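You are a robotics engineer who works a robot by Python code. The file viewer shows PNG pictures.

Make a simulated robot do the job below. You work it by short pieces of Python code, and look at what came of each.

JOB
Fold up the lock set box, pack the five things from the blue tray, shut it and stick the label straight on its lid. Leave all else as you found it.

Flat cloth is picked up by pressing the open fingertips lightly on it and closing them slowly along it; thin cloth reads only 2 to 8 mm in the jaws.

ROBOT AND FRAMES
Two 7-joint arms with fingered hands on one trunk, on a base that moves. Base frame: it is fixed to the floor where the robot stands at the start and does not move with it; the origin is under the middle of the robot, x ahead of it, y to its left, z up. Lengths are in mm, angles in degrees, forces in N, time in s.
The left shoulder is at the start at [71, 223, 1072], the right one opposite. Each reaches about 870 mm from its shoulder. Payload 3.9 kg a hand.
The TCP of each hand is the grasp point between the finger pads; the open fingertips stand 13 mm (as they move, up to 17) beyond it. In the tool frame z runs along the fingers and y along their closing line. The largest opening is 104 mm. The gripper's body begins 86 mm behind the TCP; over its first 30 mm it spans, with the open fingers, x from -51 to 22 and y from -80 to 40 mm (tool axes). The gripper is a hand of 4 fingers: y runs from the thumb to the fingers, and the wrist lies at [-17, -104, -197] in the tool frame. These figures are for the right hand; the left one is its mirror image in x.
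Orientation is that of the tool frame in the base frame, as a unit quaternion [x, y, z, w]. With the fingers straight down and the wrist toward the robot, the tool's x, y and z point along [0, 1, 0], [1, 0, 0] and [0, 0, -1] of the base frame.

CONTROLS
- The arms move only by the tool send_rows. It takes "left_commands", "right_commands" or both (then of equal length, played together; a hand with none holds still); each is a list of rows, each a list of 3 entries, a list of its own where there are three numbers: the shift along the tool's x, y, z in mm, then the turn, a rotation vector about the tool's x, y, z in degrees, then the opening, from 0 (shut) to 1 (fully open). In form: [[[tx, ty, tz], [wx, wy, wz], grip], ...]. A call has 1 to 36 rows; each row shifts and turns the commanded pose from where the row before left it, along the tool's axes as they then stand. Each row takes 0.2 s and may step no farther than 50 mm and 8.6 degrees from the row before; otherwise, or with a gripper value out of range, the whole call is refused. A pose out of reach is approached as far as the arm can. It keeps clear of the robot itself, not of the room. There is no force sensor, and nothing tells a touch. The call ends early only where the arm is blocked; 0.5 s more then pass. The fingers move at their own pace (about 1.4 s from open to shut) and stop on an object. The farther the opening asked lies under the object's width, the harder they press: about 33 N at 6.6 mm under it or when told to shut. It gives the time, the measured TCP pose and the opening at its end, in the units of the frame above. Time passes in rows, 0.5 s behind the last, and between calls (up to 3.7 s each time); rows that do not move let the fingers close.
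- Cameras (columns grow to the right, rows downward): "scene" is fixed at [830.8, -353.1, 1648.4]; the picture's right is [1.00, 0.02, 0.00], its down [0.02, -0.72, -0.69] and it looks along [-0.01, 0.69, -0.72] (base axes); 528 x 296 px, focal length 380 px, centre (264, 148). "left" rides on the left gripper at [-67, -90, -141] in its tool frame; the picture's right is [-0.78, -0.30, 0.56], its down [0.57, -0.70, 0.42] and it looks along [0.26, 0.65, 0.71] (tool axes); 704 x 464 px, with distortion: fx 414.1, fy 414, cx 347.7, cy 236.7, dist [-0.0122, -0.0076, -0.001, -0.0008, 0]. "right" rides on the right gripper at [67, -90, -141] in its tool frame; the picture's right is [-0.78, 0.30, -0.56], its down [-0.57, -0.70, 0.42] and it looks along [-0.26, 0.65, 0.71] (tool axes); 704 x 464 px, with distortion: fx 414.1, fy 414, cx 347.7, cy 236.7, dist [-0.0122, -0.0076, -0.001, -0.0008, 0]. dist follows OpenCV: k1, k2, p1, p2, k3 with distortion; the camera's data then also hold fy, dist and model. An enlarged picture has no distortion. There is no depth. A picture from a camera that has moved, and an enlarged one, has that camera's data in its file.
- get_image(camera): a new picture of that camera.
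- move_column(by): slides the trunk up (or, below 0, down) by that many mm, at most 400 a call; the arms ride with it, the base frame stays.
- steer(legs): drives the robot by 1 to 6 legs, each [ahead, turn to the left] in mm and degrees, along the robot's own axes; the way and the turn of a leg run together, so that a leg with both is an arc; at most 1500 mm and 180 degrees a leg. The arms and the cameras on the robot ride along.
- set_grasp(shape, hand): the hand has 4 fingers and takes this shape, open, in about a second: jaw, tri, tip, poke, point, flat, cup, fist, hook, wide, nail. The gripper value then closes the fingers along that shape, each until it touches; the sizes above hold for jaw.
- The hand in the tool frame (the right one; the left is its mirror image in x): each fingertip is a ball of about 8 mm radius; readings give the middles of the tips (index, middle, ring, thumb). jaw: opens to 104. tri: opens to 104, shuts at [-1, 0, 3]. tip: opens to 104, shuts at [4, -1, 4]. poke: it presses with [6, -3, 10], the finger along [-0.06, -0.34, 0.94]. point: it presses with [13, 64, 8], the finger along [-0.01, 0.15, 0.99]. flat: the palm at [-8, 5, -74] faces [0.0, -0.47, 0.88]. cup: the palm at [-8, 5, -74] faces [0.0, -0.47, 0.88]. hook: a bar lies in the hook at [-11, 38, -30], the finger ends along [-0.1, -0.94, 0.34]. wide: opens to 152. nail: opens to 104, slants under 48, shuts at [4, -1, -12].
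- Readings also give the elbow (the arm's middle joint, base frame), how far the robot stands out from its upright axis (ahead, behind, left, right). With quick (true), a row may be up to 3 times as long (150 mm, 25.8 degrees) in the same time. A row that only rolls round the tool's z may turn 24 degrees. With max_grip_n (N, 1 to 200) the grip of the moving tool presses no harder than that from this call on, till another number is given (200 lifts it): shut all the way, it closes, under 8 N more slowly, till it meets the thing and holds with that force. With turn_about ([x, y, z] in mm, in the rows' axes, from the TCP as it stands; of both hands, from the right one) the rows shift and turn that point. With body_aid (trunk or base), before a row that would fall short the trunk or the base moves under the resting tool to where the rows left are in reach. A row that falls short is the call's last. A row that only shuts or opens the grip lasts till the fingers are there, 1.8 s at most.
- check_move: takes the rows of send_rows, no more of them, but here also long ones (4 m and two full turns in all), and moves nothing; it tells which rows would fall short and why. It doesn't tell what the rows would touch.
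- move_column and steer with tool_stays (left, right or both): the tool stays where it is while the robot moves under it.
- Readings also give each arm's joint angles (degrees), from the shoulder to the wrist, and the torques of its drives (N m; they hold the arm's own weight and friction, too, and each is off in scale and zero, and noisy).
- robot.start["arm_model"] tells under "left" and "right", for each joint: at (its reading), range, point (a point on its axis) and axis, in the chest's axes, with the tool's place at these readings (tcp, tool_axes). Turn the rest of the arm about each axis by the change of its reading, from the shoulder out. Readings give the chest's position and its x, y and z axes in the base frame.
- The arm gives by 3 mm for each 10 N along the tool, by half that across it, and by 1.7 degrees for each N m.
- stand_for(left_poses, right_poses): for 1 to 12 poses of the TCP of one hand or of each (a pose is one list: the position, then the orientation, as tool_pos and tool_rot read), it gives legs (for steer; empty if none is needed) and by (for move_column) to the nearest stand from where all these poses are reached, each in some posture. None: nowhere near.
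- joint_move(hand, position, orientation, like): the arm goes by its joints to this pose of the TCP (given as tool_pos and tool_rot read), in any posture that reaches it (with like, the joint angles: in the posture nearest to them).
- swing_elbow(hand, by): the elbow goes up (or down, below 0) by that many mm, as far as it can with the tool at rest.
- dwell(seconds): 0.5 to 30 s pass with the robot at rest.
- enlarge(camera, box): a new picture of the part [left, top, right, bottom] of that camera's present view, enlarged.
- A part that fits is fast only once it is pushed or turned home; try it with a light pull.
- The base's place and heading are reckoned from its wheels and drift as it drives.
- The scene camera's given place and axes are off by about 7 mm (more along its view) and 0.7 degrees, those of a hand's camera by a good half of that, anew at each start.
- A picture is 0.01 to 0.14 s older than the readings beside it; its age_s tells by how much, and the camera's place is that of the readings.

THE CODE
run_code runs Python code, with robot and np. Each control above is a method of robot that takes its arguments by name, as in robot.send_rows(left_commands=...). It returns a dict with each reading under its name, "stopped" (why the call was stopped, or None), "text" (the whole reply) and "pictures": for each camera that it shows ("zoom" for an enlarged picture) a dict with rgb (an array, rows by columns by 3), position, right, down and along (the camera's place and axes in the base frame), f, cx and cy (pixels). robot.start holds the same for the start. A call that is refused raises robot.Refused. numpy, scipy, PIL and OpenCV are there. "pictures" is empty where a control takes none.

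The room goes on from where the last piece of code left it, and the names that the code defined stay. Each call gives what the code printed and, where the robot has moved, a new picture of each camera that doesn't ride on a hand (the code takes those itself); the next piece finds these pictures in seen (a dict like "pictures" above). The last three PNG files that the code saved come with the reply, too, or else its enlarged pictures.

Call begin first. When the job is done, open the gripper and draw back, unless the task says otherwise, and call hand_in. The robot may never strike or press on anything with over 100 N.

Request:
begin()

```text
The code runs in /workdir/runs/start0.
time_s: 0.0
left_tool_pos: [473.5, 383.9, 972.5]
left_tool_rot: [0.707, 0.707, 0.001, 0.0]
left_finger_gap: 103.4
left_shape: jaw
left_fingertips: [[-12.1, 59.2, 2.1], [10.7, 60.9, 4.0], [35.3, 59.5, 0.1], [0.3, -60.1, 1.0]]
left_joint angles: [2.7, 62.3, 23.0, 132.4, 63.4, -95.1, 28.3]
left_joint torques: [8.79, 11.06, 6.95, 2.91, -1.2, 0.75, -0.02]
left_elbow: [110.8, 482.1, 949.3]
right_tool_pos: [499.9, -79.6, 940.3]
right_tool_rot: [0.707, 0.707, 0.001, 0.0]
right_finger_gap: 103.5
right_shape: jaw
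right_fingertips: [[12.0, 58.8, 3.7], [-11.0, 60.5, 4.3], [-35.0, 59.5, 0.7], [-0.2, -60.6, 1.3]]
right_joint angles: [64.9, 60.8, -43.3, 119.1, -120.7, 92.4, -116.0]
right_joint torques: [14.44, 4.53, 8.44, 0.43, 0.0, -0.42, -0.09]
right_elbow: [299.9, -417.3, 1066.4]
trunk travel left (down, up): [-525.0, 415.0]
robot x, y, heading: [-0.6, -3.5, 0.2]
stands out: [576.0, 236.0, 563.0, 490.0]
chest position: [-0.2, 0.4, 1071.9]
chest axes: [[1.0, 0.0, -0.0001], [0.0, 1.0, -0.0001], [0.0001, 0.0001, 1.0]]
at 0 s; pictures: scene
```

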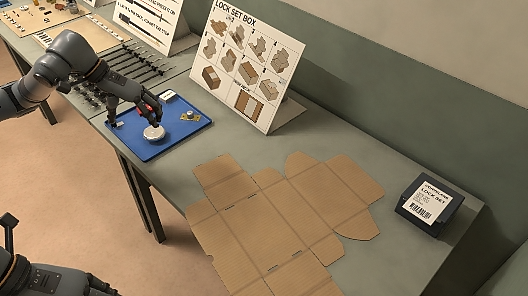

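```python
import numpy as np, json
from PIL import Image
print({k:(v if k not in('pictures',) else list(v)) for k,v in robot.start.items() if k!='text'})
def save(p,name): Image.fromarray(p['rgb']).save(name)
r=robot.enlarge(camera='scene',box=[185,0,315,140]); print(r['pictures'].keys(), r['pictures']['zoom']['rgb'].shape); save(r['pictures']['zoom'],'a.png')
r=robot.enlarge(camera='scene',box=[170,140,400,296]); save(r['pictures']['zoom'],'b.png')
r=robot.enlarge(camera='scene',box=[95,80,225,170]); save(r['pictures']['zoom'],'c.png')
print(r['text'])
```

```text
{'stopped': None, 'time_s': 0.0, 'left_tool_pos': [473.5, 383.9, 972.5], 'left_tool_rot': [0.707, 0.707, 0.001, 0.0], 'left_finger_gap': 103.4, 'left_shape': 'jaw', 'left_fingertips': [[-12.1, 59.2, 2.1], [10.7, 60.9, 4.0], [35.3, 59.5, 0.1], [0.3, -60.1, 1.0]], 'left_joint angles': [2.7, 62.3, 23.0, 132.4, 63.4, -95.1, 28.3], 'left_joint torques': [8.79, 11.06, 6.95, 2.91, -1.2, 0.75, -0.02], 'left_elbow': [110.8, 482.1, 949.3], 'right_tool_pos': [499.9, -79.6, 940.3], 'right_tool_rot': [0.707, 0.707, 0.001, 0.0], 'right_finger_gap': 103.5, 'right_shape': 'jaw', 'right_fingertips': [[12.0, 58.8, 3.7], [-11.0, 60.5, 4.3], [-35.0, 59.5, 0.7], [-0.2, -60.6, 1.3]], 'right_joint angles': [64.9, 60.8, -43.3, 119.1, -120.7, 92.4, -116.0], 'right_joint torques': [14.44, 4.53, 8.44, 0.43, 0.0, -0.42, -0.09], 'right_elbow': [299.9, -417.3, 1066.4], 'trunk travel left (down, up)': [-525.0, 415.0], 'robot x, y, heading': [-0.6, -3.5, 0.2], 'stands out': [576.0, 236.0, 563.0, 490.0], 'chest position': [-0.2, 0.4, 1071.9], 'chest axes': [[1.0, 0.0, -0.0001], [0.0, 1.0, -0.0001], [0.0001, 0.0001, 1.0]], 'pictures': ['scene', 'right', 'left'], 'arm_model': {'left': {'at': [2.73, 62.33, 23.01, 132.38, 63.36, -95.13, 28.31],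 'range': [[-66.0, 170.0], [-23.0, 147.0], [-147.0, 147.0], [2.0, 144.0], [-164.0, 164.0], [-115.0, 115.0], [-172.0, 172.0]], 'point': [[69.8, 153.5, 0.1], [70.8, 223.0, 0.1], [73.7, 299.8, -40.1], [107.5, 484.0, -122.4], [197.0, 455.4, -59.4], [370.2, 400.1, 96.9], [403.3, 400.1, 53.0]], 'axis': [[0.0, -0.9553, -0.2956], [0.9989, -0.0141, 0.0457], [-0.0337, -0.8855, 0.4635], [0.4216, -0.4331, -0.7967], [-0.6466, 0.4723, -0.599], [-0.3792, -0.8804, -0.2849], [-0.6015, 0.0005, 0.7989]], 'slides': [False, False, False, False, False, False, False], 'tcp': [474.6, 383.2, -99.7], 'tool_axes': [[0.0004, 1.0, -0.0004], [1.0, -0.0004, -0.0004], [-0.0004, -0.0004, -1.0]]}, 'right': {'at': [64.93, 60.79, -43.32, 119.09, -120.67, 92.42, -116.05], 'range': [[-66.0, 170.0], [-23.0, 147.0], [-147.0, 147.0], [2.0, 144.0], [-164.0, 164.0], [-115.0, 115.0], [-172.0, 172.0]], 'point': [[69.8, -153.6, 0.1], [88.4, -219.6, 11.4], [145.4, -284.7, 3.6], [300.1, -418.2, -5.8], [363.3, -331.0, 28.6], [394.4, -95.9, 64.4], [427.5, -95.9, 20.5]], 'axis': [[0.0, -0.9554, 0.2954], [-0.4235, -0.2676, -0.8654], [0.656, -0.7495, -0.0893], [-0.1639, -0.257, 0.9524], [0.3248, 0.8976, 0.2981], [-0.7175, 0.4392, -0.5406], [0.6019, 0.0003, -0.7986]], 'slides': [False, False, False, False, False, False, False], 'tcp': [498.8, -79.0, -132.1], 'tool_axes': [[-0.0001, 1.0, 0.0003], [1.0, 0.0001, 0.0001], [0.0001, 0.0003, -1.0]]}}}
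dict_keys(['zoom']) (296, 528, 3)
3.29 times; it has an f, cx and cy of its own
at 0 s; pictures: a.png, b.png, c.png
```

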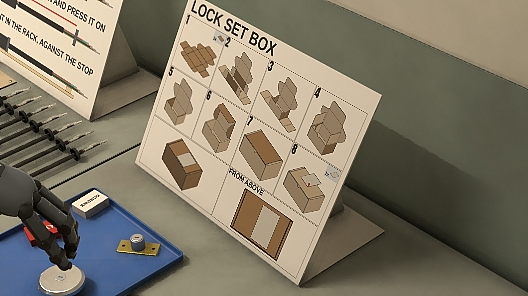

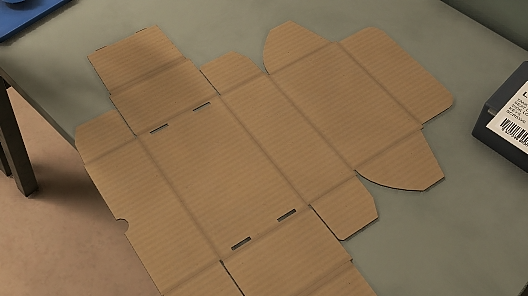

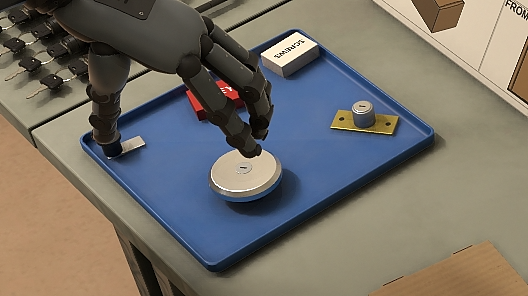

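```python
L=robot.get_image(camera='left')['pictures']['left']; R=robot.get_image(camera='right')['pictures']['right']
save(L,'a.png'); save(R,'b.png')
print({k:v for k,v in L.items() if k!='rgb'});print({k:v for k,v in R.items() if k!='rgb'})
S=robot.start['pictures']['scene'];print({k:v for k,v in S.items() if k!='rgb'})
r=robot.enlarge(camera='scene',box=[195,10,305,90]); save(r['pictures']['zoom'],'c.png')
```

```text
{'position': array([ 383.4,  314.7, 1113.1]), 'right': array([-0.2951, -0.7762, -0.5572]), 'down': array([-0.7021,  0.5718, -0.4246]), 'along': array([ 0.6481,  0.2659, -0.7136]), 'f': 414.1, 'cx': 347.7, 'cy': 236.7, 'fy': 414.0, 'dist': array([-0.0122, -0.0076, -0.001 , -0.0008,  0.    ]), 'model': 'radial', 'age_s': 0.047}
{'position': array([ 408.5,  -11.9, 1081.7]), 'right': array([ 0.2954, -0.7765,  0.5566]), 'down': array([-0.7012, -0.572 , -0.4256]), 'along': array([ 0.6488, -0.2646, -0.7135]), 'f': 414.1, 'cx': 347.7, 'cy': 236.7, 'fy': 414.0, 'dist': array([-0.0122, -0.0076, -0.001 , -0.0008,  0.    ]), 'model': 'radial', 'age_s': 0.05}
{'position': array([ 830.8, -353.1, 1648.4]), 'right': array([0.9998, 0.0208, 0.    ]), 'down': array([ 0.0151, -0.7228, -0.6909]), 'along': array([-0.0144,  0.6908, -0.7229]), 'f': 379.6, 'cx': 264.0, 'cy': 148.0, 'age_s': 0.096}
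at 0 s; pictures: a.png, b.png, c.png
```

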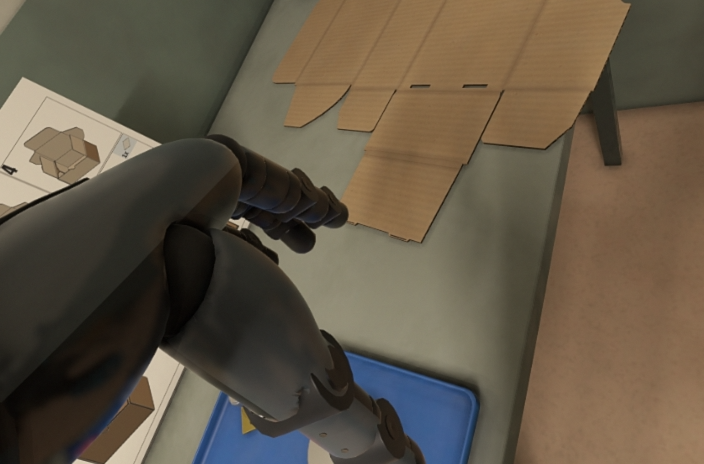

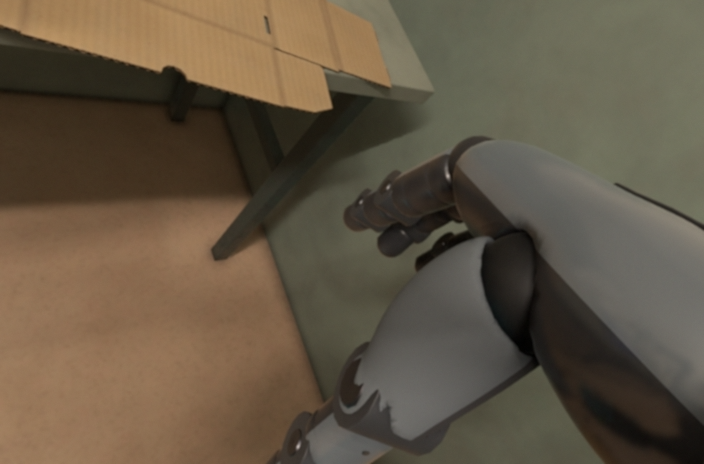

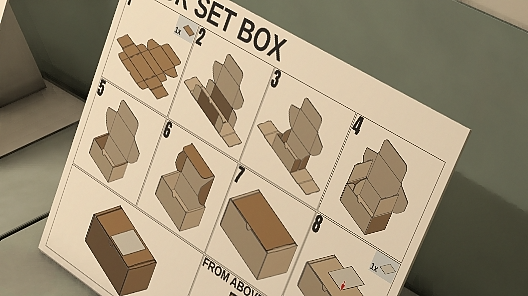

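```python
import cv2
from scipy.spatial.transform import Rotation as Rot
np.set_printoptions(precision=1,suppress=True,linewidth=160)
def ray(p,u,v):
    if 'dist' in p and p.get('dist') is not None:
        K=np.array([[p['f'],0,p['cx']],[0,p.get('fy',p['f']),p['cy']],[0,0,1.]])
        x,y=cv2.undistortPoints(np.array([[[u,v]]],float),K,np.array(p['dist'],float))[0,0]
    else:
        x=(u-p['cx'])/p['f']; y=(v-p['cy'])/p['f']
    d=x*np.array(p['right'])+y*np.array(p['down'])+np.array(p['along'])
    return np.array(p['position'],float),d/np.linalg.norm(d)
def hit(p,u,v,z):
    o,d=ray(p,u,v); return o+d*(z-o[2])/d[2]
def tri(*obs):
    A=np.zeros((3,3));b=np.zeros(3);rs=[]
    for p,u,v in obs:
        o,d=ray(p,u,v);M=np.eye(3)-np.outer(d,d);A+=M;b+=M@o;rs.append((o,M))
    X=np.linalg.solve(A,b)
    return X,[round(float(np.linalg.norm(M@(X-o))),1) for o,M in rs]
def proj(p,X):
    X=np.atleast_2d(np.array(X,float))-np.array(p['position'])
    c=np.stack([X@np.array(p['right']),X@np.array(p['down']),X@np.array(p['along'])],1)
    x=c[:,0]/c[:,2];y=c[:,1]/c[:,2]
    if p.get('dist') is not None:
        k1,k2,p1,p2,k3=p['dist'];r2=x*x+y*y;k=1+k1*r2+k2*r2*r2
        x,y=x*k+2*p1*x*y+p2*(r2+2*x*x),y*k+p1*(r2+2*y*y)+2*p2*x*y
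    return np.stack([x*p['f']+p['cx'],y*p.get('fy',p['f'])+p['cy']],1)
def up(p,name,s=2):
    im=Image.fromarray(p['rgb']); im.resize((im.width*s,im.height*s),Image.LANCZOS).save(name)
for n,b in zip('abc',[[200,12,262,62],[240,28,302,78],[195,50,285,135]]):
    r=robot.enlarge(camera='scene',box=b); up(r['pictures']['zoom'],n+'.png')
print(tri((S,193,170),(L,423,241)), tri((S,227,153),(L,345,221)), tri((S,186,212),(L,547,149)))
```

```text
(array([607.8, 364.5, 799.7]), [0.1, 0.1]) (array([699.2, 433.8, 793.9]), [4.8, 4.8]) (array([612.9, 228. , 792.8]), [6.2, 6.2])
at 0 s; pictures: a.png, b.png, c.png
```

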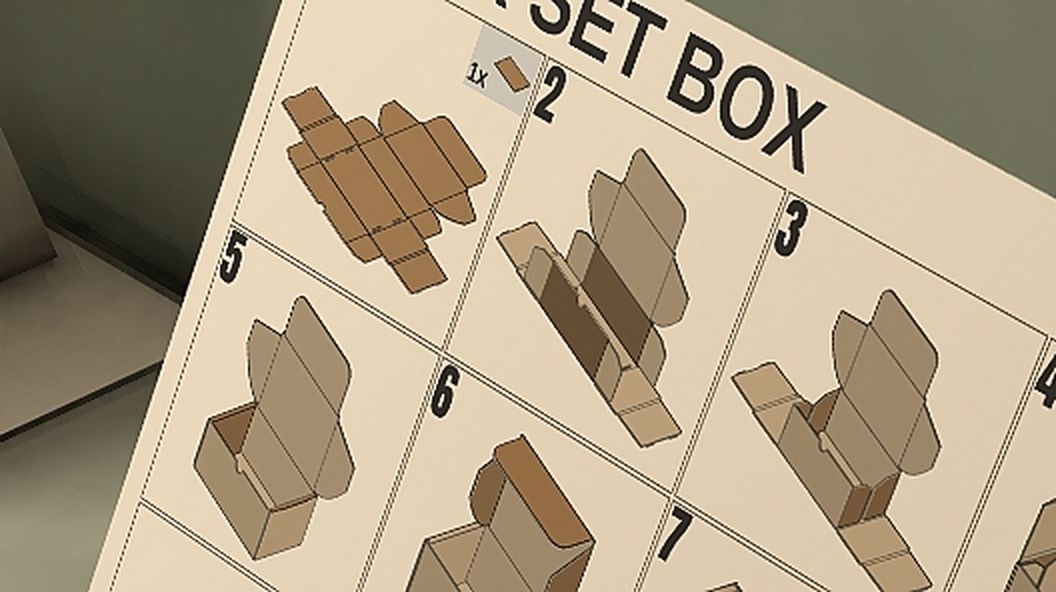

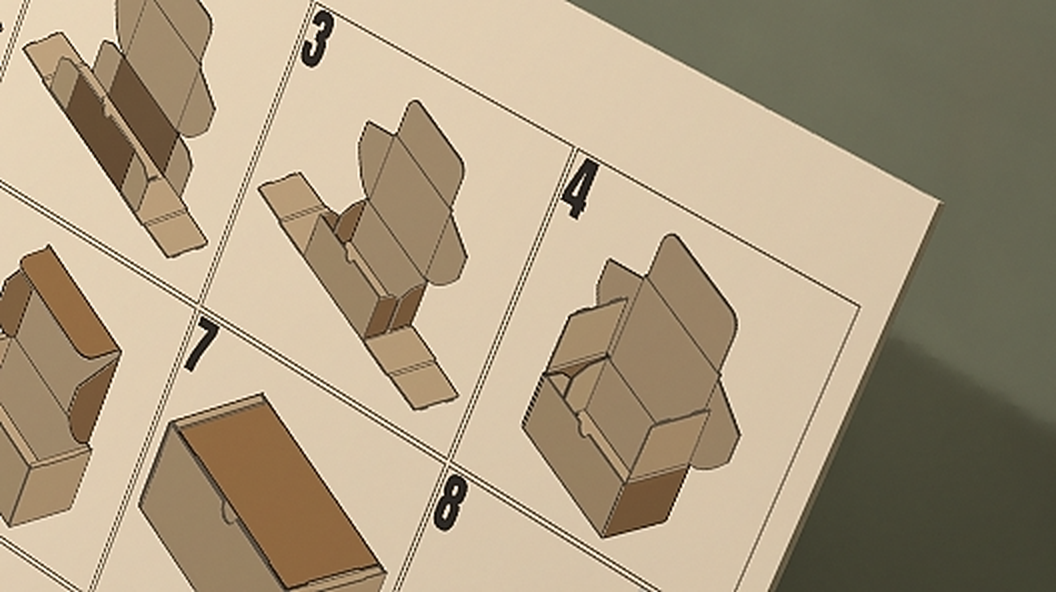

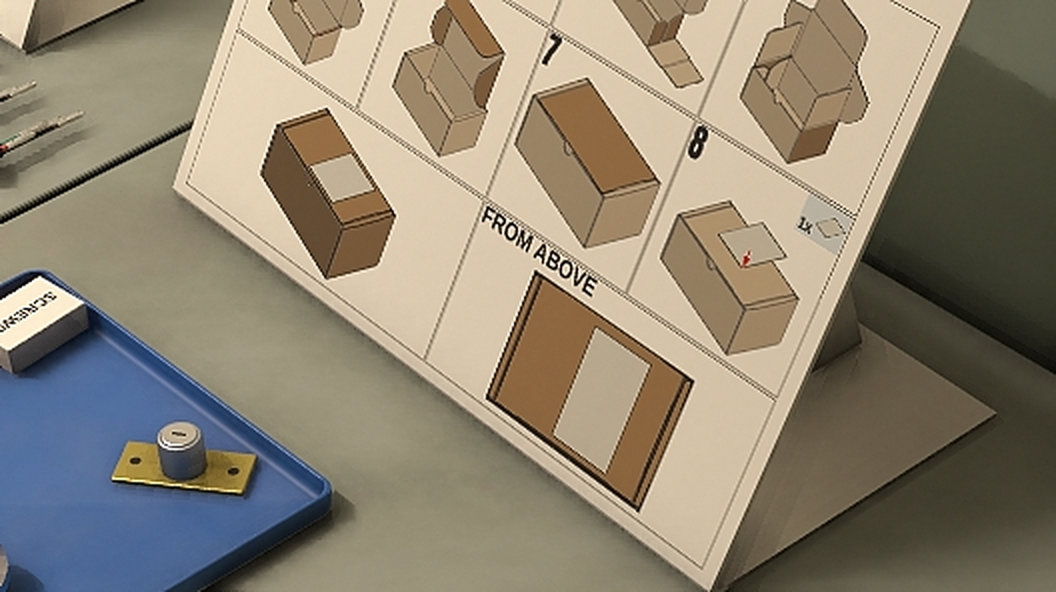

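```python
from PIL import ImageDraw
def ortho(p,z,c,ang,w,h,res=1.0,grid=50,name=None):
    # local frame: a (ahead, image up), b (left, image left); ang = heading of a
    ca,sa=np.cos(np.radians(ang)),np.sin(np.radians(ang))
    W,H=int(w/res),int(h/res)
    jj,ii=np.meshgrid(np.arange(W),np.arange(H))
    a=(H/2-ii)*res;b=(W/2-jj)*res
    X=np.stack([c[0]+a*ca-b*sa,c[1]+a*sa+b*ca,np.full(a.shape,z,float)],-1).reshape(-1,3)
    uv=proj(p,X).reshape(H,W,2).astype(np.float32)
    dep=((X-np.array(p['position']))@np.array(p['along'])).reshape(H,W); uv[dep<=1]=-1
    im=cv2.remap(p['rgb'],uv[...,0],uv[...,1],cv2.INTER_CUBIC)
    I=Image.fromarray(im)
    if grid:
        d=ImageDraw.Draw(I,'RGBA')
        for k in range(-int(w/2/grid),int(w/2/grid)+1):
            x=W/2-k*grid/res;d.line([(x,0),(x,H)],fill=(0,255,255,70));d.text((x+2,2),str(k*grid),fill=(255,255,0,255))
        for k in range(-int(h/2/grid),int(h/2/grid)+1):
            y=H/2-k*grid/res;d.line([(0,y),(W,y)],fill=(0,255,255,70));d.text((2,y+2),str(k*grid),fill=(255,255,0,255))
    if name: I.save(name)
    return I
for uv in [(88,121),(187,214),(487,204),(408,296),(193,170),(227,153),(290,154),(383,195),(233,295),(186,212)]: print(uv,hit(S,*uv,797))
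ortho(S,797,(850,300),35,1400,1100,1.2,100,'a.png')
r=robot.enlarge(camera='scene',box=[380,165,480,245]); up(r['pictures']['zoom'],'b.png')
```

```text
(88, 121) [225.5 572.6 797. ]
(187, 214) [614.1 213.4 797. ]
(487, 204) [1424.5  262.5  797. ]
(408, 296) [1148.9    4.6  797. ]
(193, 170) [607.  366.7 797. ]
(227, 153) [700.9 436.9 797. ]
(290, 154) [893.8 436.8 797. ]
(383, 195) [1147.7  287.   797. ]
(233, 295) [753.3  -1.4 797. ]
(186, 212) [610.4 219.6 797. ]
at 0 s; pictures: a.png, b.png
```

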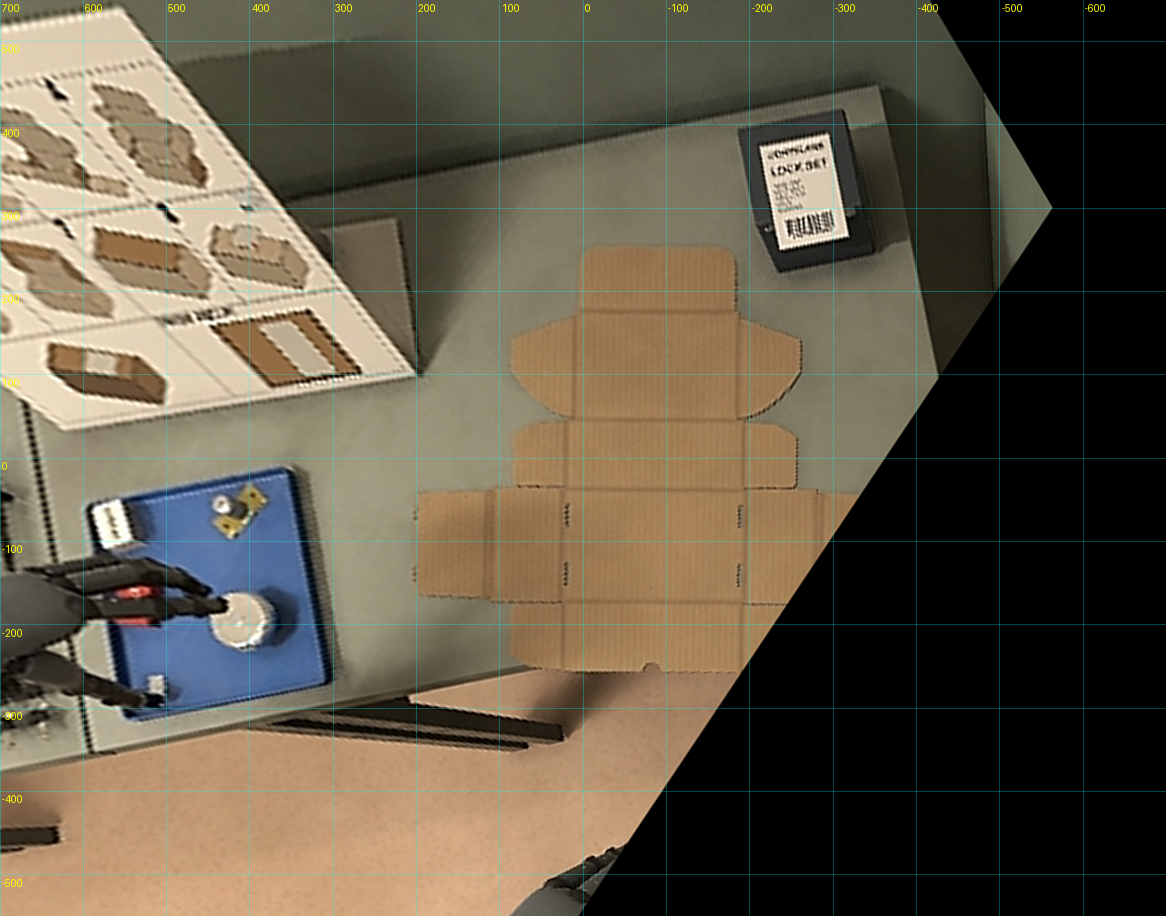

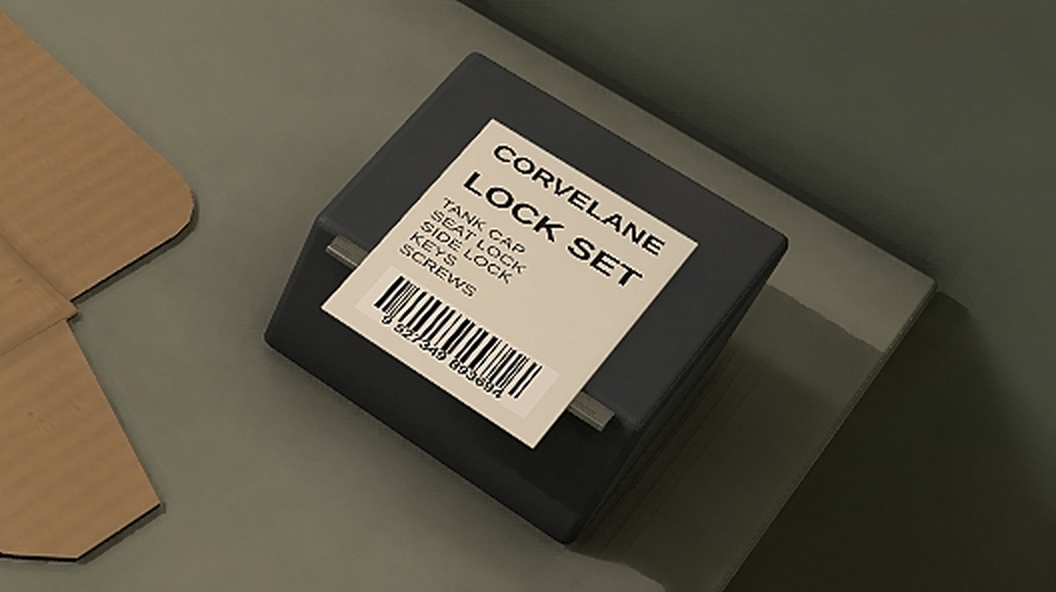

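```python
for uv in [(265,228),(325,400),(220,105),(217,258),(178,120),(5,90)]: print('R floor',uv,hit(R,*uv,0))
for uv in [(612,164),(700,100),(625,110)]: print('L floor',uv,hit(L,*uv,0))
for uv in [(434,92),(395,0),(335,82),(388,85),(331,110),(175,72)]: print('R table',uv,hit(R,*uv,797))
for uv in [(573,125),(508,460),(272,0),(210,135)]: print('L table',uv,hit(L,*uv,797))
for uv in [(160,242),(53,124)]: print('S floor',uv,hit(S,*uv,0))
r=robot.enlarge(camera='scene',box=[0,180,200,296]); up(r['pictures']['zoom'],'a.png')
r=robot.enlarge(camera='left',box=[260,20,460,160]); up(r['pictures']['zoom'],'b.png',1)
r=robot.enlarge(camera='right',box=[240,0,450,140]); up(r['pictures']['zoom'],'c.png',1)
```

```text
R floor (265, 228) [1210.1 -141.2    0. ]
R floor (325, 400) [ 829.5 -543.4    0. ]
R floor (220, 105) [1535.   214.9    0. ]
R floor (217, 258) [1025.   -69.9    0. ]
R floor (178, 120) [1363.3  271.9    0. ]
R floor (5, 90) [1095.4  610.4    0. ]
L floor (612, 164) [1033.2  -58.7    0. ]
L floor (700, 100) [1046.4 -316.8    0. ]
L floor (625, 110) [1154.8 -190.6    0. ]
R table (434, 92) [1015.7 -155.8  797. ]
R table (395, 0) [1170.7  -29.9  797. ]
R table (335, 82) [857.9 -25.3 797. ]
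R table (388, 85) [937.5 -85.8 797. ]
R table (331, 110) [808.8 -39.3 797. ]
R table (175, 72) [703.6  93.8 797. ]
L table (573, 125) [620.1 204.8 797. ]
L table (508, 460) [424.3 389.2 797. ]
L table (272, 0) [1332.7  383.5  797. ]
L table (210, 135) [1068.8  600.9  797. ]
S floor (160, 242) [306.1 580.1   0. ]
S floor (53, 124) [-555.2 1406.3    0. ]
at 0 s; pictures: a.png, b.png, c.png
```

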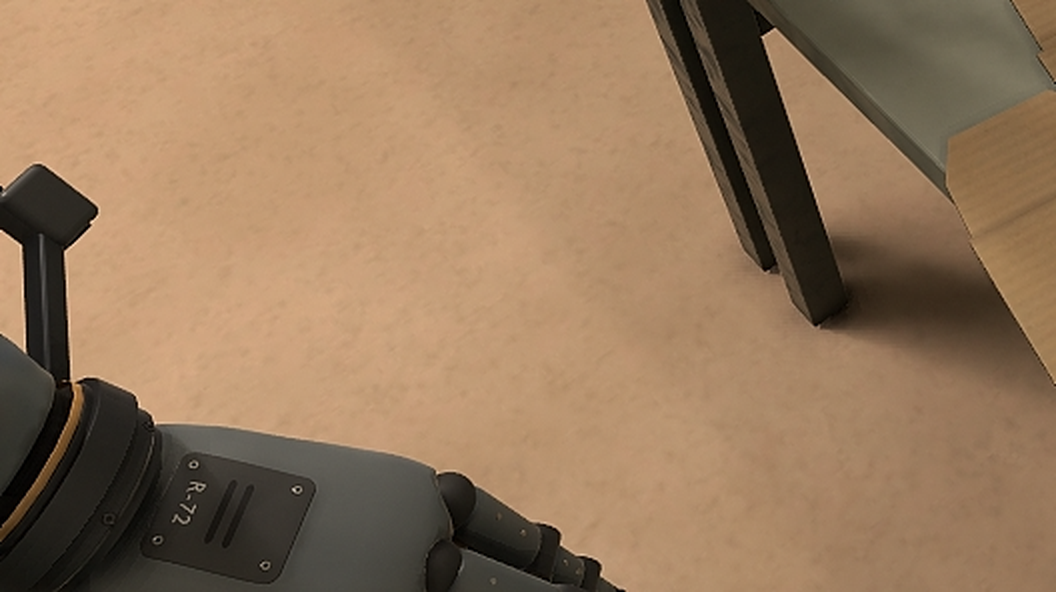

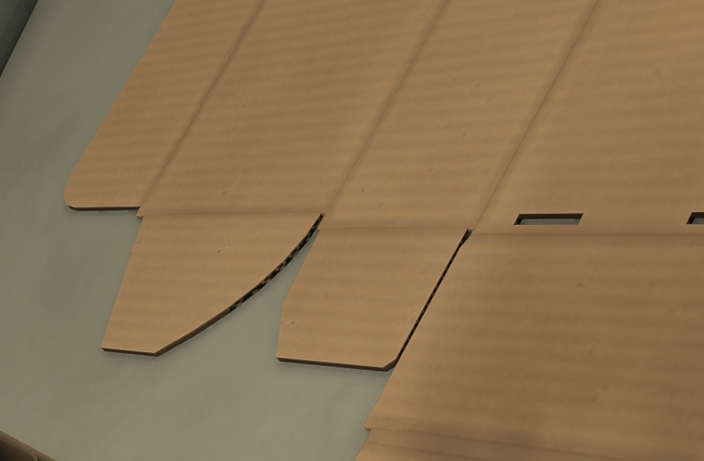

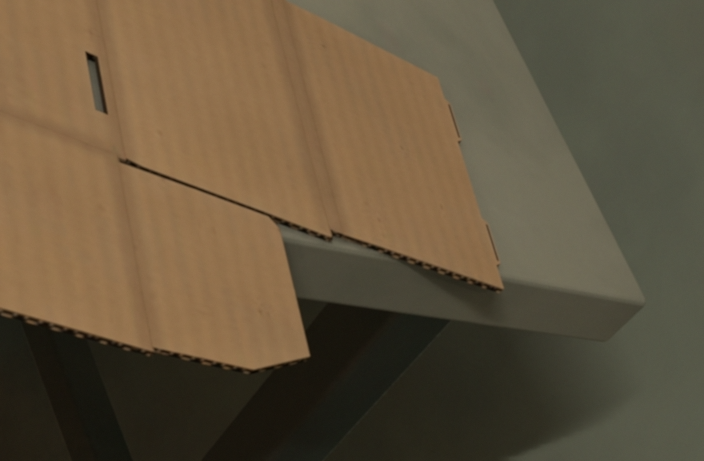

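```python
lib = r'''
import numpy as np, cv2
from scipy.spatial.transform import Rotation as Rot, Slerp
from scipy.optimize import least_squares
AM=robot.start['arm_model']
def fk(hand,q):
    m=AM[hand];Rm=np.eye(3);t=np.zeros(3);pts=[]
    for i in range(7):
        ax=np.array(m['axis'][i]);ax=ax/np.linalg.norm(ax);p=np.array(m['point'][i])
        pts.append(Rm@p+t)
        Ri=Rot.from_rotvec(ax*np.radians(q[i]-m['at'][i])).as_matrix()
        t=Rm@(p-Ri@p)+t;Rm=Rm@Ri
    return Rm@np.array(m['tcp'])+t, Rm@np.array(m['tool_axes']).T, np.array(pts)
ST={}
def upd(r):
    for k,v in r.items():
        if k not in('pictures','text','arm_model'): ST[k]=v
    return r
# work frame W (table): a ahead, b left.  base = WR @ w + WT
WANG=46.3
WR=Rot.from_euler('z',WANG,degrees=True).as_matrix(); WT=np.zeros(3)
def w2b(p): return np.array(p,float)@WR.T+WT
def b2w(p): return (np.array(p,float)-WT)@WR
def meas(h): return b2w(ST[h+'_tool_pos']), WR.T@Rot.from_quat(ST[h+'_tool_rot']).as_matrix()
def tips(h):
    p,R=meas(h); return p+np.array(ST[h+'_fingertips'])@R.T
def chest(): return b2w(ST['chest position']), WR.T@np.array(ST['chest axes']).T
def camW(p):
    q=dict(p);q['position']=b2w(p['position'])
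    for k in('right','down','along'): q[k]=np.array(p[k])@WR
    return q
R0=np.array([[0,1,0],[1,0,0],[0,0,-1.]]).T
def Rz(a): return Rot.from_euler('z',a,degrees=True).as_matrix()
def Ry(a): return Rot.from_euler('y',a,degrees=True).as_matrix()
def Rx(a): return Rot.from_euler('x',a,degrees=True).as_matrix()
def ori(yaw=0,pitch=0,roll=0):
    # fingers down, wrist toward robot; pitch>0 swings the fingers forward (wrist goes down/back); roll>0 swings fingers to the left; yaw>0 turns left
    return Rz(yaw)@Rx(roll)@Ry(-pitch)@R0
def ik(hand,p,R,q0=None,ch=None,elbow_w=0.0):
    cp,cR=ch if ch is not None else chest()
    pc=cR.T@(np.array(p,float)-cp);Rc=cR.T@R
    rg=np.array(AM[hand]['range'])
    q0=np.array(ST[hand+'_joint angles'] if q0 is None else q0,float)
    mid=rg.mean(1);half=(rg[:,1]-rg[:,0])/2
    def f(q):
        a,B,pts=fk(hand,q)
        return np.r_[a-pc,Rot.from_matrix(B@Rc.T).as_rotvec()*300,0.003*(q-q0),1.0*((q-mid)/half)**3,elbow_w*(pts[3][2]+300)]
    s=least_squares(f,np.clip(q0,rg[:,0]+1,rg[:,1]-1),bounds=(rg[:,0],rg[:,1]),max_nfev=60)
    return s.x,float(np.linalg.norm(s.fun[:6])),cR@fk(hand,s.x)[2][3]+cp
'''
open('lib1.py','w').write(lib); exec(lib)
upd(robot.start)
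for h in('left','right'):
    print(fk(h,ST[h+'_joint angles'])[0], ST[h+'_tool_pos'])
r=upd(robot.move_column(by=220)); print(r['text'])
for h,s in(('left',1),('right',-1)):
  for q0 in ([10,30,0,100,0,-40,0],[10,30,0,100,0,40,0],[10,30,0,100,120,40,120],[10,30,0,100,-120,40,-120]):
    print(h,ik(h,b2w([450,s*200,1050]),WR.T@R0,q0,elbow_w=0.005))
```

```text
[ 474.5  382.9 -100. ] [473.5, 383.9, 972.5]
[ 498.9  -79.  -132.1] [499.9, -79.6, 940.3]
time_s: 3.3
left_tool_pos: [474.8, 383.2, 1192.4]
left_tool_rot: [0.707, 0.707, 0.0, 0.0]
left_finger_gap: 103.4
left_shape: jaw
left_fingertips: [[-12.1, 59.2, 2.1], [10.7, 60.9, 4.0], [35.3, 59.5, 0.1], [0.3, -60.1, 1.0]]
left_joint angles: [3.0, 62.5, 23.1, 132.2, 63.7, -95.3, 28.4]
left_joint torques: [9.6, 11.33, 7.36, 2.6, -1.13, 0.68, 0.0]
left_elbow: [111.0, 483.1, 1168.9]
right_tool_pos: [499.3, -80.0, 1158.6]
right_tool_rot: [0.707, 0.707, 0.001, 0.0]
right_finger_gap: 103.5
right_shape: jaw
right_fingertips: [[12.0, 58.8, 3.7], [-11.0, 60.5, 4.3], [-35.5, 60.3, -0.1], [-0.2, -60.6, 1.3]]
right_joint angles: [65.3, 60.9, -43.3, 118.9, -120.3, 92.5, -116.1]
right_joint torques: [14.92, 5.05, 8.39, 0.33, 0.05, -0.32, -0.1]
right_elbow: [301.1, -416.9, 1284.5]
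trunk travel left (down, up): [-745.0, 195.0]
robot x, y, heading: [-0.6, -3.5, 0.2]
stands out: [577.0, 236.0, 563.0, 490.0]
chest position: [0.6, 0.3, 1290.9]
chest axes: [[1.0, 0.0, -0.0005], [0.0, 1.0, -0.0002], [0.0005, 0.0002, 1.0]]
left (array([   0.3,    8.5,  -15.6,  140.3,   -2.8, -102.8,   17. ]), 0.008201445913161881, array([ 256. ,  105.8, 1003.9]))
left (array([   0.3,    9.2,  -15.7,  140.4,   -2.3, -102.7,   17.5]), 0.008176150743059165, array([ 258.3,  107.9, 1004.3]))
left (array([  1.6, -23. ,  10.9, 142.1, 164. , 101.8, 154.2]), 21.783167605245165, array([ 156.7,    2.8, 1023.4]))
left (array([   6.7,   54.5,   -2.8,  133.7, -138.4,   88. , -142.6]), 0.005438958559069555, array([ 419.2,  221.6, 1126.6]))
right (array([   0.3,    8.6,  -15.5,  140.3,   -2.6, -102.7,   17. ]), 0.008195894090241337, array([-117.4, -251.1, 1004. ]))
right (array([   0.3,    9. ,  -15.5,  140.3,   -2.3, -102.7,   17.3]), 0.008168107899300186, array([-118.7, -252.4, 1004.2]))
right (array([  1.7, -23. ,  11. , 142.1, 164. , 101.9, 154.1]), 22.078091829123633, array([  -9.3, -156.3, 1023.4]))
right (array([   6.7,   54.5,   -2.7,  133.6, -138.3,   87.9, -142.7]), 0.00542215370421973, array([-240.4, -408.2, 1126.6]))
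at 3 s; pictures: scene
```

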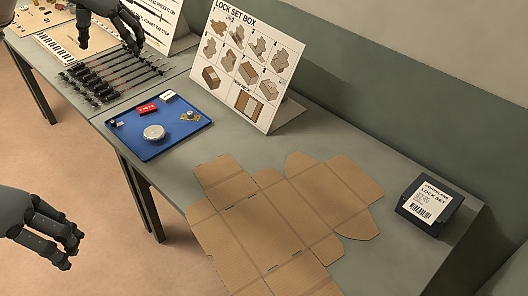

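```python
q,e,el=ik('left',b2w([420,230,1020]),WR.T@R0,[10,30,0,100,0,-40,0],elbow_w=0.005); print(q,e,w2b(el))
quat=Rot.from_matrix(R0).as_quat().tolist()
for h,s in(('right',-1),('left',1)):
    try:
        r=upd(robot.joint_move(hand=h,position=[420,s*230,1020],orientation=quat,like=[float(x) for x in q])); print(r['stopped'])
    except robot.Refused as e: print('refused',e)
print(r['text'])
```

```text
[-10.9   6.6 -12.4 144.   -2.6 -96.   10.5] 0.010822060777764868 [  41.6  250.1 1002.9]
None
None
time_s: 10.1
left_tool_pos: [419.9, 230.0, 1020.2]
left_tool_rot: [0.708, 0.706, 0.001, -0.001]
left_finger_gap: 103.4
left_shape: jaw
left_fingertips: [[-12.1, 59.2, 2.1], [10.7, 60.9, 4.0], [35.3, 59.5, 0.1], [0.3, -60.1, 1.0]]
left_joint angles: [-11.0, 7.0, -12.5, 143.8, -2.4, -95.7, 10.7]
left_joint torques: [6.8, 1.07, 0.09, 8.42, -1.02, 0.73, 0.06]
left_elbow: [40.1, 253.2, 1005.1]
right_tool_pos: [420.4, -230.4, 1019.9]
right_tool_rot: [0.707, 0.707, 0.001, 0.0]
right_finger_gap: 103.7
right_shape: jaw
right_fingertips: [[12.0, 58.8, 3.7], [-11.0, 60.5, 4.3], [-35.5, 60.3, -0.1], [-0.2, -60.6, 1.3]]
right_joint angles: [-11.2, 6.0, -12.3, 143.8, -2.9, -95.5, 9.9]
right_joint torques: [5.39, -0.45, 0.65, 7.8, -0.7, 0.69, -0.08]
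right_elbow: [40.0, -244.1, 1004.7]
trunk travel left (down, up): [-745.0, 195.0]
robot x, y, heading: [-0.6, -3.5, 0.2]
stands out: [497.0, 236.0, 308.0, 302.0]
chest position: [-0.6, 0.7, 1292.8]
chest axes: [[1.0, 0.0, -0.0001], [0.0, 1.0, -0.0003], [0.0001, 0.0003, 1.0]]
at 10 s; pictures: scene
```

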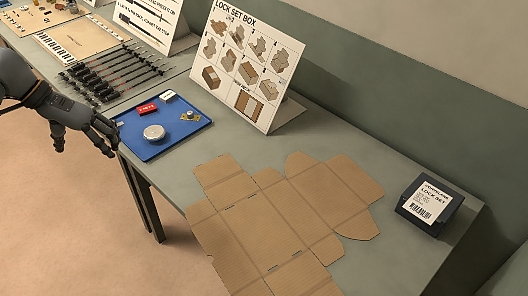

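```python
S0=robot.get_image(camera='scene')['pictures']['scene']; save(S0,'/workdir/runs/start0/scene0.jpg')
TR0=robot.enlarge(camera='scene',box=[95,80,225,170])['pictures']['zoom']
r=upd(robot.steer(legs=[[0,-43.9],[270,0],[173,90]])); print(r['text'])
print(chest())
L=robot.get_image(camera='left')['pictures']['left']; R=robot.get_image(camera='right')['pictures']['right']
save(L,'a.png'); save(R,'b.png'); save(TR0,'c.png')
```

```text
time_s: 18.0
left_tool_pos: [560.6, -216.7, 1021.0]
left_tool_rot: [0.919, 0.393, 0.001, 0.0]
left_finger_gap: 103.7
left_shape: jaw
left_fingertips: [[-12.1, 59.2, 2.1], [10.7, 60.9, 4.0], [35.3, 59.5, 0.1], [0.3, -60.1, 1.0]]
left_joint angles: [-10.8, 7.0, -12.4, 143.8, -2.3, -95.9, 10.7]
left_joint torques: [6.19, 0.4, 0.63, 8.38, -0.94, 0.81, 0.01]
left_elbow: [302.8, 62.0, 1005.0]
right_tool_pos: [241.9, -550.2, 1020.0]
right_tool_rot: [0.92, 0.393, 0.001, 0.0]
right_finger_gap: 103.7
right_shape: jaw
right_fingertips: [[12.0, 58.8, 3.7], [-11.0, 60.5, 4.3], [-35.5, 60.3, -0.1], [-0.2, -60.6, 1.3]]
right_joint angles: [-11.1, 5.8, -12.2, 143.8, -2.9, -95.6, 9.8]
right_joint torques: [5.44, 0.21, 0.38, 7.69, -0.72, 0.72, -0.06]
right_elbow: [-43.4, -299.7, 1004.9]
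trunk travel left (down, up): [-745.0, 195.0]
robot x, y, heading: [98.0, -94.3, -43.7]
stands out: [498.0, 238.0, 308.0, 301.0]
chest position: [96.7, -93.4, 1291.9]
chest axes: [[0.7241, -0.6897, -0.0001], [0.6897, 0.7241, 0.0], [0.0001, -0.0001, 1.0]]
stopped in leg 2: the robot was blocked (the scanner: something stands in the base's way); the commanded pose is now the measured one
(array([  -0.7, -134.4, 1291.9]), array([[ 0.,  1., -0.],
       [-1.,  0., -0.],
       [-0.,  0.,  1.]]))
at 18 s; pictures: scene, a.png, b.png, c.png
```

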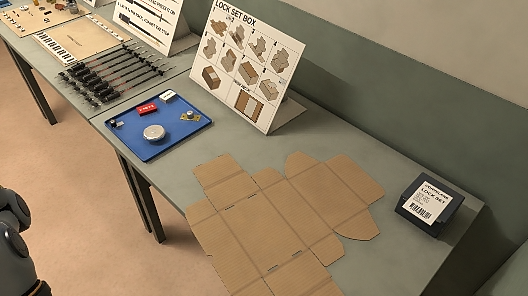

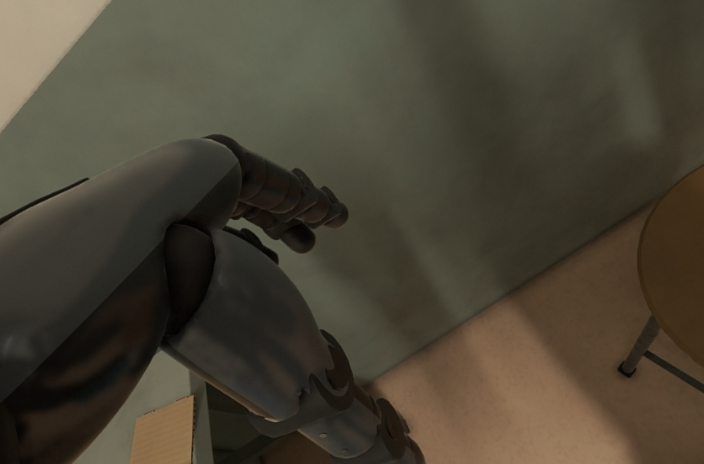

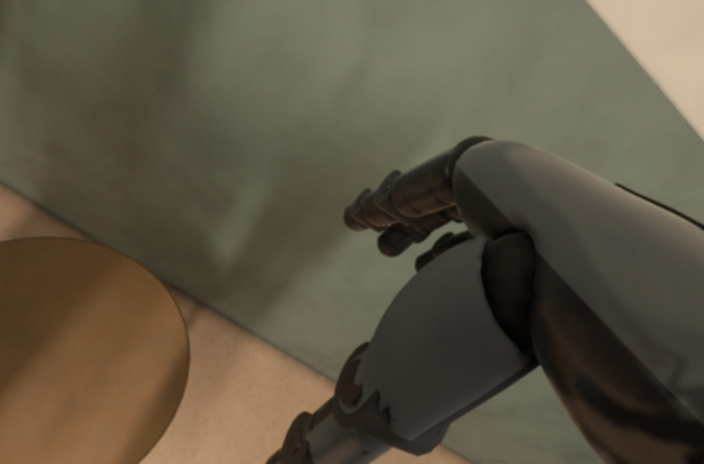

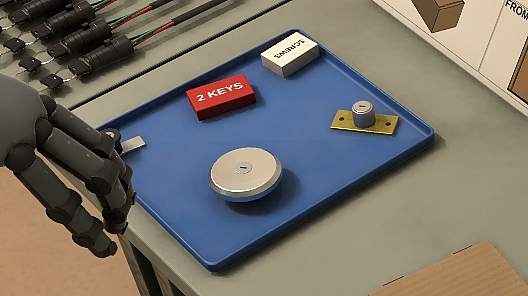

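```python
Lw,Rw=camW(L),camW(R)
print('foot',hit(Lw,627,372,0))
for uv in [(700,165),(375,378)]: print('wall',hit(Lw,*uv,0))
for uv in [(0,185),(335,378)]: print('wall',hit(Rw,*uv,0))
def circ(P):
    P=np.array(P)[:,:2];A=np.c_[2*P,np.ones(len(P))];s=np.linalg.lstsq(A,(P**2).sum(1),rcond=None)[0];return s[:2],np.sqrt(s[2]+s[0]**2+s[1]**2)
for z in(400,450,500,550,600,650,700):
    print(z,circ([hit(Rw,*uv,z) for uv in[(0,241),(50,237),(120,254),(170,295),(188,360),(170,420),(135,462)]]),circ([hit(Lw,*uv,z) for uv in[(703,167),(665,195),(643,235),(640,270),(655,315),(700,362)]]))
```

```text
foot [  94.5 -664.3    0. ]
wall [-358.9 -995.8    0. ]
wall [ 696.4 -967.8    0. ]
wall [ 316.  -964.2    0. ]
wall [-740.  -999.3    0. ]
400 (array([ -83.2, -601.9]), np.float64(201.5226925156413)) (array([-164.9, -606.7]), np.float64(201.6966557158509))
450 (array([ -88.5, -592.9]), np.float64(188.2523979999259)) (array([-143.4, -597.5]), np.float64(188.46891071874643))
500 (array([ -93.7, -583.9]), np.float64(174.9821034842119)) (array([-122. , -588.2]), np.float64(175.24116572164138))
550 (array([ -99. , -574.8]), np.float64(161.7118089684973)) (array([-100.5, -578.9]), np.float64(162.01342072453784))
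600 (array([-104.3, -565.8]), np.float64(148.44151445278274)) (array([ -79. , -569.6]), np.float64(148.78567572743341))
650 (array([-109.5, -556.8]), np.float64(135.1712199370697)) (array([ -57.5, -560.3]), np.float64(135.55793073032766))
700 (array([-114.8, -547.7]), np.float64(121.90092542135419)) (array([ -36., -551.]), np.float64(122.33018573322467))
at 18 s; pictures: none, as the robot has not moved
```

```python
lib2 = r'''
CMD={}; GR={'left':1.0,'right':1.0}
def sync(hs=('left','right')):
    for h in hs: CMD[h]=meas(h)
def mkrows(paths,step=30,astep=7):
    # paths: hand -> list of (pos|None, R|None, grip|None); same length for both
    n=max(len(v) for v in paths.values())
    cur={h:(CMD[h][0].copy(),CMD[h][1].copy(),GR[h]) for h in paths}
    rows={h:[] for h in paths}; poses={h:[] for h in paths}
    for i in range(n):
        tg={};k=1
        for h,v in paths.items():
            w=v[i] if i<len(v) and v[i] is not None else (None,None,None)
            w=tuple(w)+(None,)*(3-len(w))
            p=cur[h][0] if w[0] is None else np.array(w[0],float);R=cur[h][1] if w[1] is None else w[1];g=cur[h][2] if w[2] is None else w[2]
            tg[h]=(p,R,g)
            k=max(k,int(np.ceil(np.linalg.norm(p-cur[h][0])/step-1e-6)),int(np.ceil(np.degrees(Rot.from_matrix(cur[h][1].T@R).magnitude())/astep-1e-6)))
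        for h in paths:
            p0,Ra,g0=cur[h];p1,Rb,g1=tg[h];rv=Rot.from_matrix(Ra.T@Rb).as_rotvec();pp,RR=p0,Ra
            for j in range(1,k+1):
                p=p0+(p1-p0)*j/k;R=Ra@Rot.from_rotvec(rv*j/k).as_matrix();g=g0+(g1-g0)*j/k
                rows[h].append([[float(x) for x in RR.T@(p-pp)],[float(x) for x in np.degrees(rv/k)],float(min(1,max(0,g)))])
                poses[h].append((p,R,g));pp,RR=p,R
            cur[h]=tg[h]
    return rows,poses
def err(h):
    p,R=meas(h);return p-CMD[h][0],np.degrees(Rot.from_matrix(R@CMD[h][1].T).as_rotvec())
def stat(hs=('left','right')):
    for h in hs:
        e=err(h);print(h[0].upper(),meas(h)[0],'err',e[0],e[1],'gap',ST[h+'_finger_gap'],'q',np.round(ST[h+'_joint angles']).astype(int),'elb',np.round(b2w(ST[h+'_elbow'])).astype(int))
def chk(left=None,right=None,step=30,astep=7):
    paths={h:v for h,v in(('left',left),('right',right)) if v}
    rows,_=mkrows(paths,step,astep)
    n=len(list(rows.values())[0])
    if n>36: rows,_=mkrows(paths,400,60)
    return robot.check_move(**{h+'_commands':v[:36] for h,v in rows.items()})['text']
def go(left=None,right=None,step=30,astep=7,quiet=False,**kw):
    paths={h:v for h,v in(('left',left),('right',right)) if v}
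    rows,poses=mkrows(paths,step,astep)
    n=len(list(rows.values())[0]);ok=True
    for s in range(0,n,36):
        r=upd(robot.send_rows(**{h+'_commands':v[s:s+36] for h,v in rows.items()},**kw))
        for h in paths:
            p,R,g=poses[h][min(n,s+36)-1];CMD[h]=(p,R);GR[h]=g
        if r['stopped']:
            print('STOPPED',r['stopped']);sync(list(paths));ok=False;break
    global LAST; LAST=r
    if not quiet: stat(list(paths))
    return ok
def cam(c): return camW(robot.get_image(camera=c)['pictures'][c])
def zoom(c,box): return camW(robot.enlarge(camera=c,box=[float(x) for x in box])['pictures']['zoom'])
def shape(h,s):
    r=upd(robot.set_grasp(shape=s,hand=h));GR[h]=1.0
    if r['stopped']: print('STOPPED',r['stopped'])
def drive(legs,**kw):
    r=upd(robot.steer(legs=legs,**kw));sync()
    x,y,hd=ST['robot x, y, heading'];print('robot at',b2w([x,y,0])[:2],'heading',round(hd-WANG,1),r['stopped'])
def column(by,**kw):
    r=upd(robot.move_column(by=by,**kw));sync();print('chest',chest()[0],r['stopped'])
'''
open('lib2.py','w').write(lib2); exec(lib2)
sync()
drive([[-60,0],[0,75]])
drive([[100,0]])
# look down at the base with the right camera
p,Rr=CMD['right']
print(chk(right=[(p+[0,0,-60],ori(-15,-35,0))]))
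```

```text
robot at [ -0.3 -75.4] heading -56.5 stopped in leg 2: the robot was blocked (the scanner: something stands in the base's way); the commanded pose is now the measured one
robot at [ -0.3 -75.4] heading -56.5 stopped in leg 1: the robot was blocked (the scanner: something stands in the base's way); the commanded pose is now the measured one
every row is in reach
right fingertips at the last pose, as now bent (base frame): [[462.0, -318.0, 923.0], [474.0, -337.0, 922.0], [489.0, -357.0, 925.0], [386.0, -378.0, 993.0]]
at 27 s; pictures: scene
```

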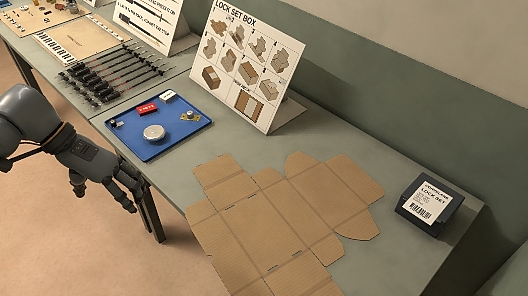

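```python
p,Rr=CMD['right']
tgt=[(p+[0,0,-100],ori(-56-60,-40,0))]
t=chk(right=tgt);print(t)
if 'every row' in t:
    go(right=tgt); R=cam('right'); save(R,'a.png'); print(R['position'],R['along'])
```

```text
every row is in reach
right fingertips at the last pose, as now bent (base frame): [[455.0, -389.0, 879.0], [433.0, -397.0, 878.0], [411.0, -408.0, 881.0], [412.0, -309.0, 957.0]]
R [  40.2 -553.3  918.4] err [-1.  -0.4 -1. ] [ 0.2 -0.2 -0.2] gap 103.7 q [   0   22  -10  120   27 -115   82] elb [-212 -338 1022]
[  88.7 -601.4 1083.6] [-0.3  0.1 -1. ]
at 29 s; pictures: scene, a.png
```

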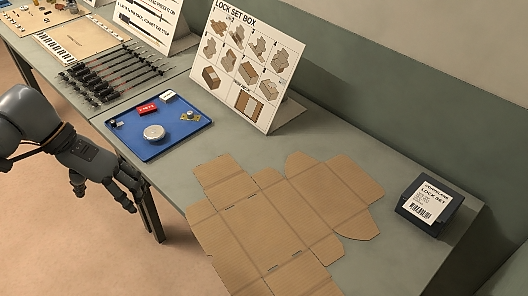

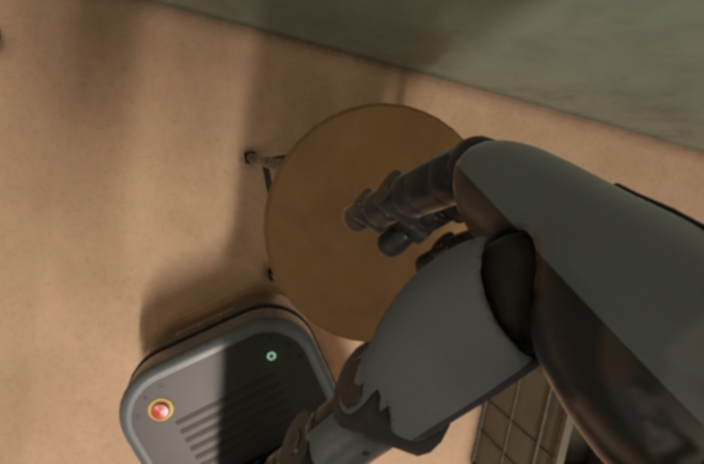

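```python
print('feet',hit(R,250,157,0),hit(R,272,275,0))
c,cR=chest()
for z in (150,250):
    print(z,[np.round(cR.T@(hit(R,*uv,z)-c))[:2] for uv in[(122,400),(140,365),(200,332),(260,305),(295,315),(335,385),(140,460)]])
print(hit(R,480,400,0),hit(R,475,463,0))
```

```text
feet [  92.5 -664.3    0. ] [ -10.6 -373.7    0. ]
150 [array([164., 226.]), array([219., 158.]), array([228.,  16.]), array([ 225., -126.]), array([ 167., -188.]), array([ -39., -203.]), array([ 18., 259.])]
250 [array([199., 178.]), array([247., 118.]), array([256.,  -9.]), array([ 254., -136.]), array([ 202., -191.]), array([  17., -204.]), array([ 68., 208.])]
[-712.1  -64.1    0. ] [-746.1  149.4    0. ]
at 29 s; pictures: none, as the robot has not moved
```

```python
c,cR=chest()
go(right=[(c+cR@[425,-230,-272],cR@R0)])
drive([[-50,0],[0,20],[222,0],[0,18.5]])
L=cam('left');R=cam('right');save(L,'a.png');save(R,'b.png')
```

```text
R [  43.3 -555.9 1018.2] err [ 0.3  0.7 -0.3] [ 0.1 -0.   0.1] gap 103.7 q [-11  15 -13 144   3 -94  18] elb [-219 -270 1009]
robot at [ 151.2 -164.1] heading -17.7 None
at 36 s; pictures: scene, a.png, b.png
```

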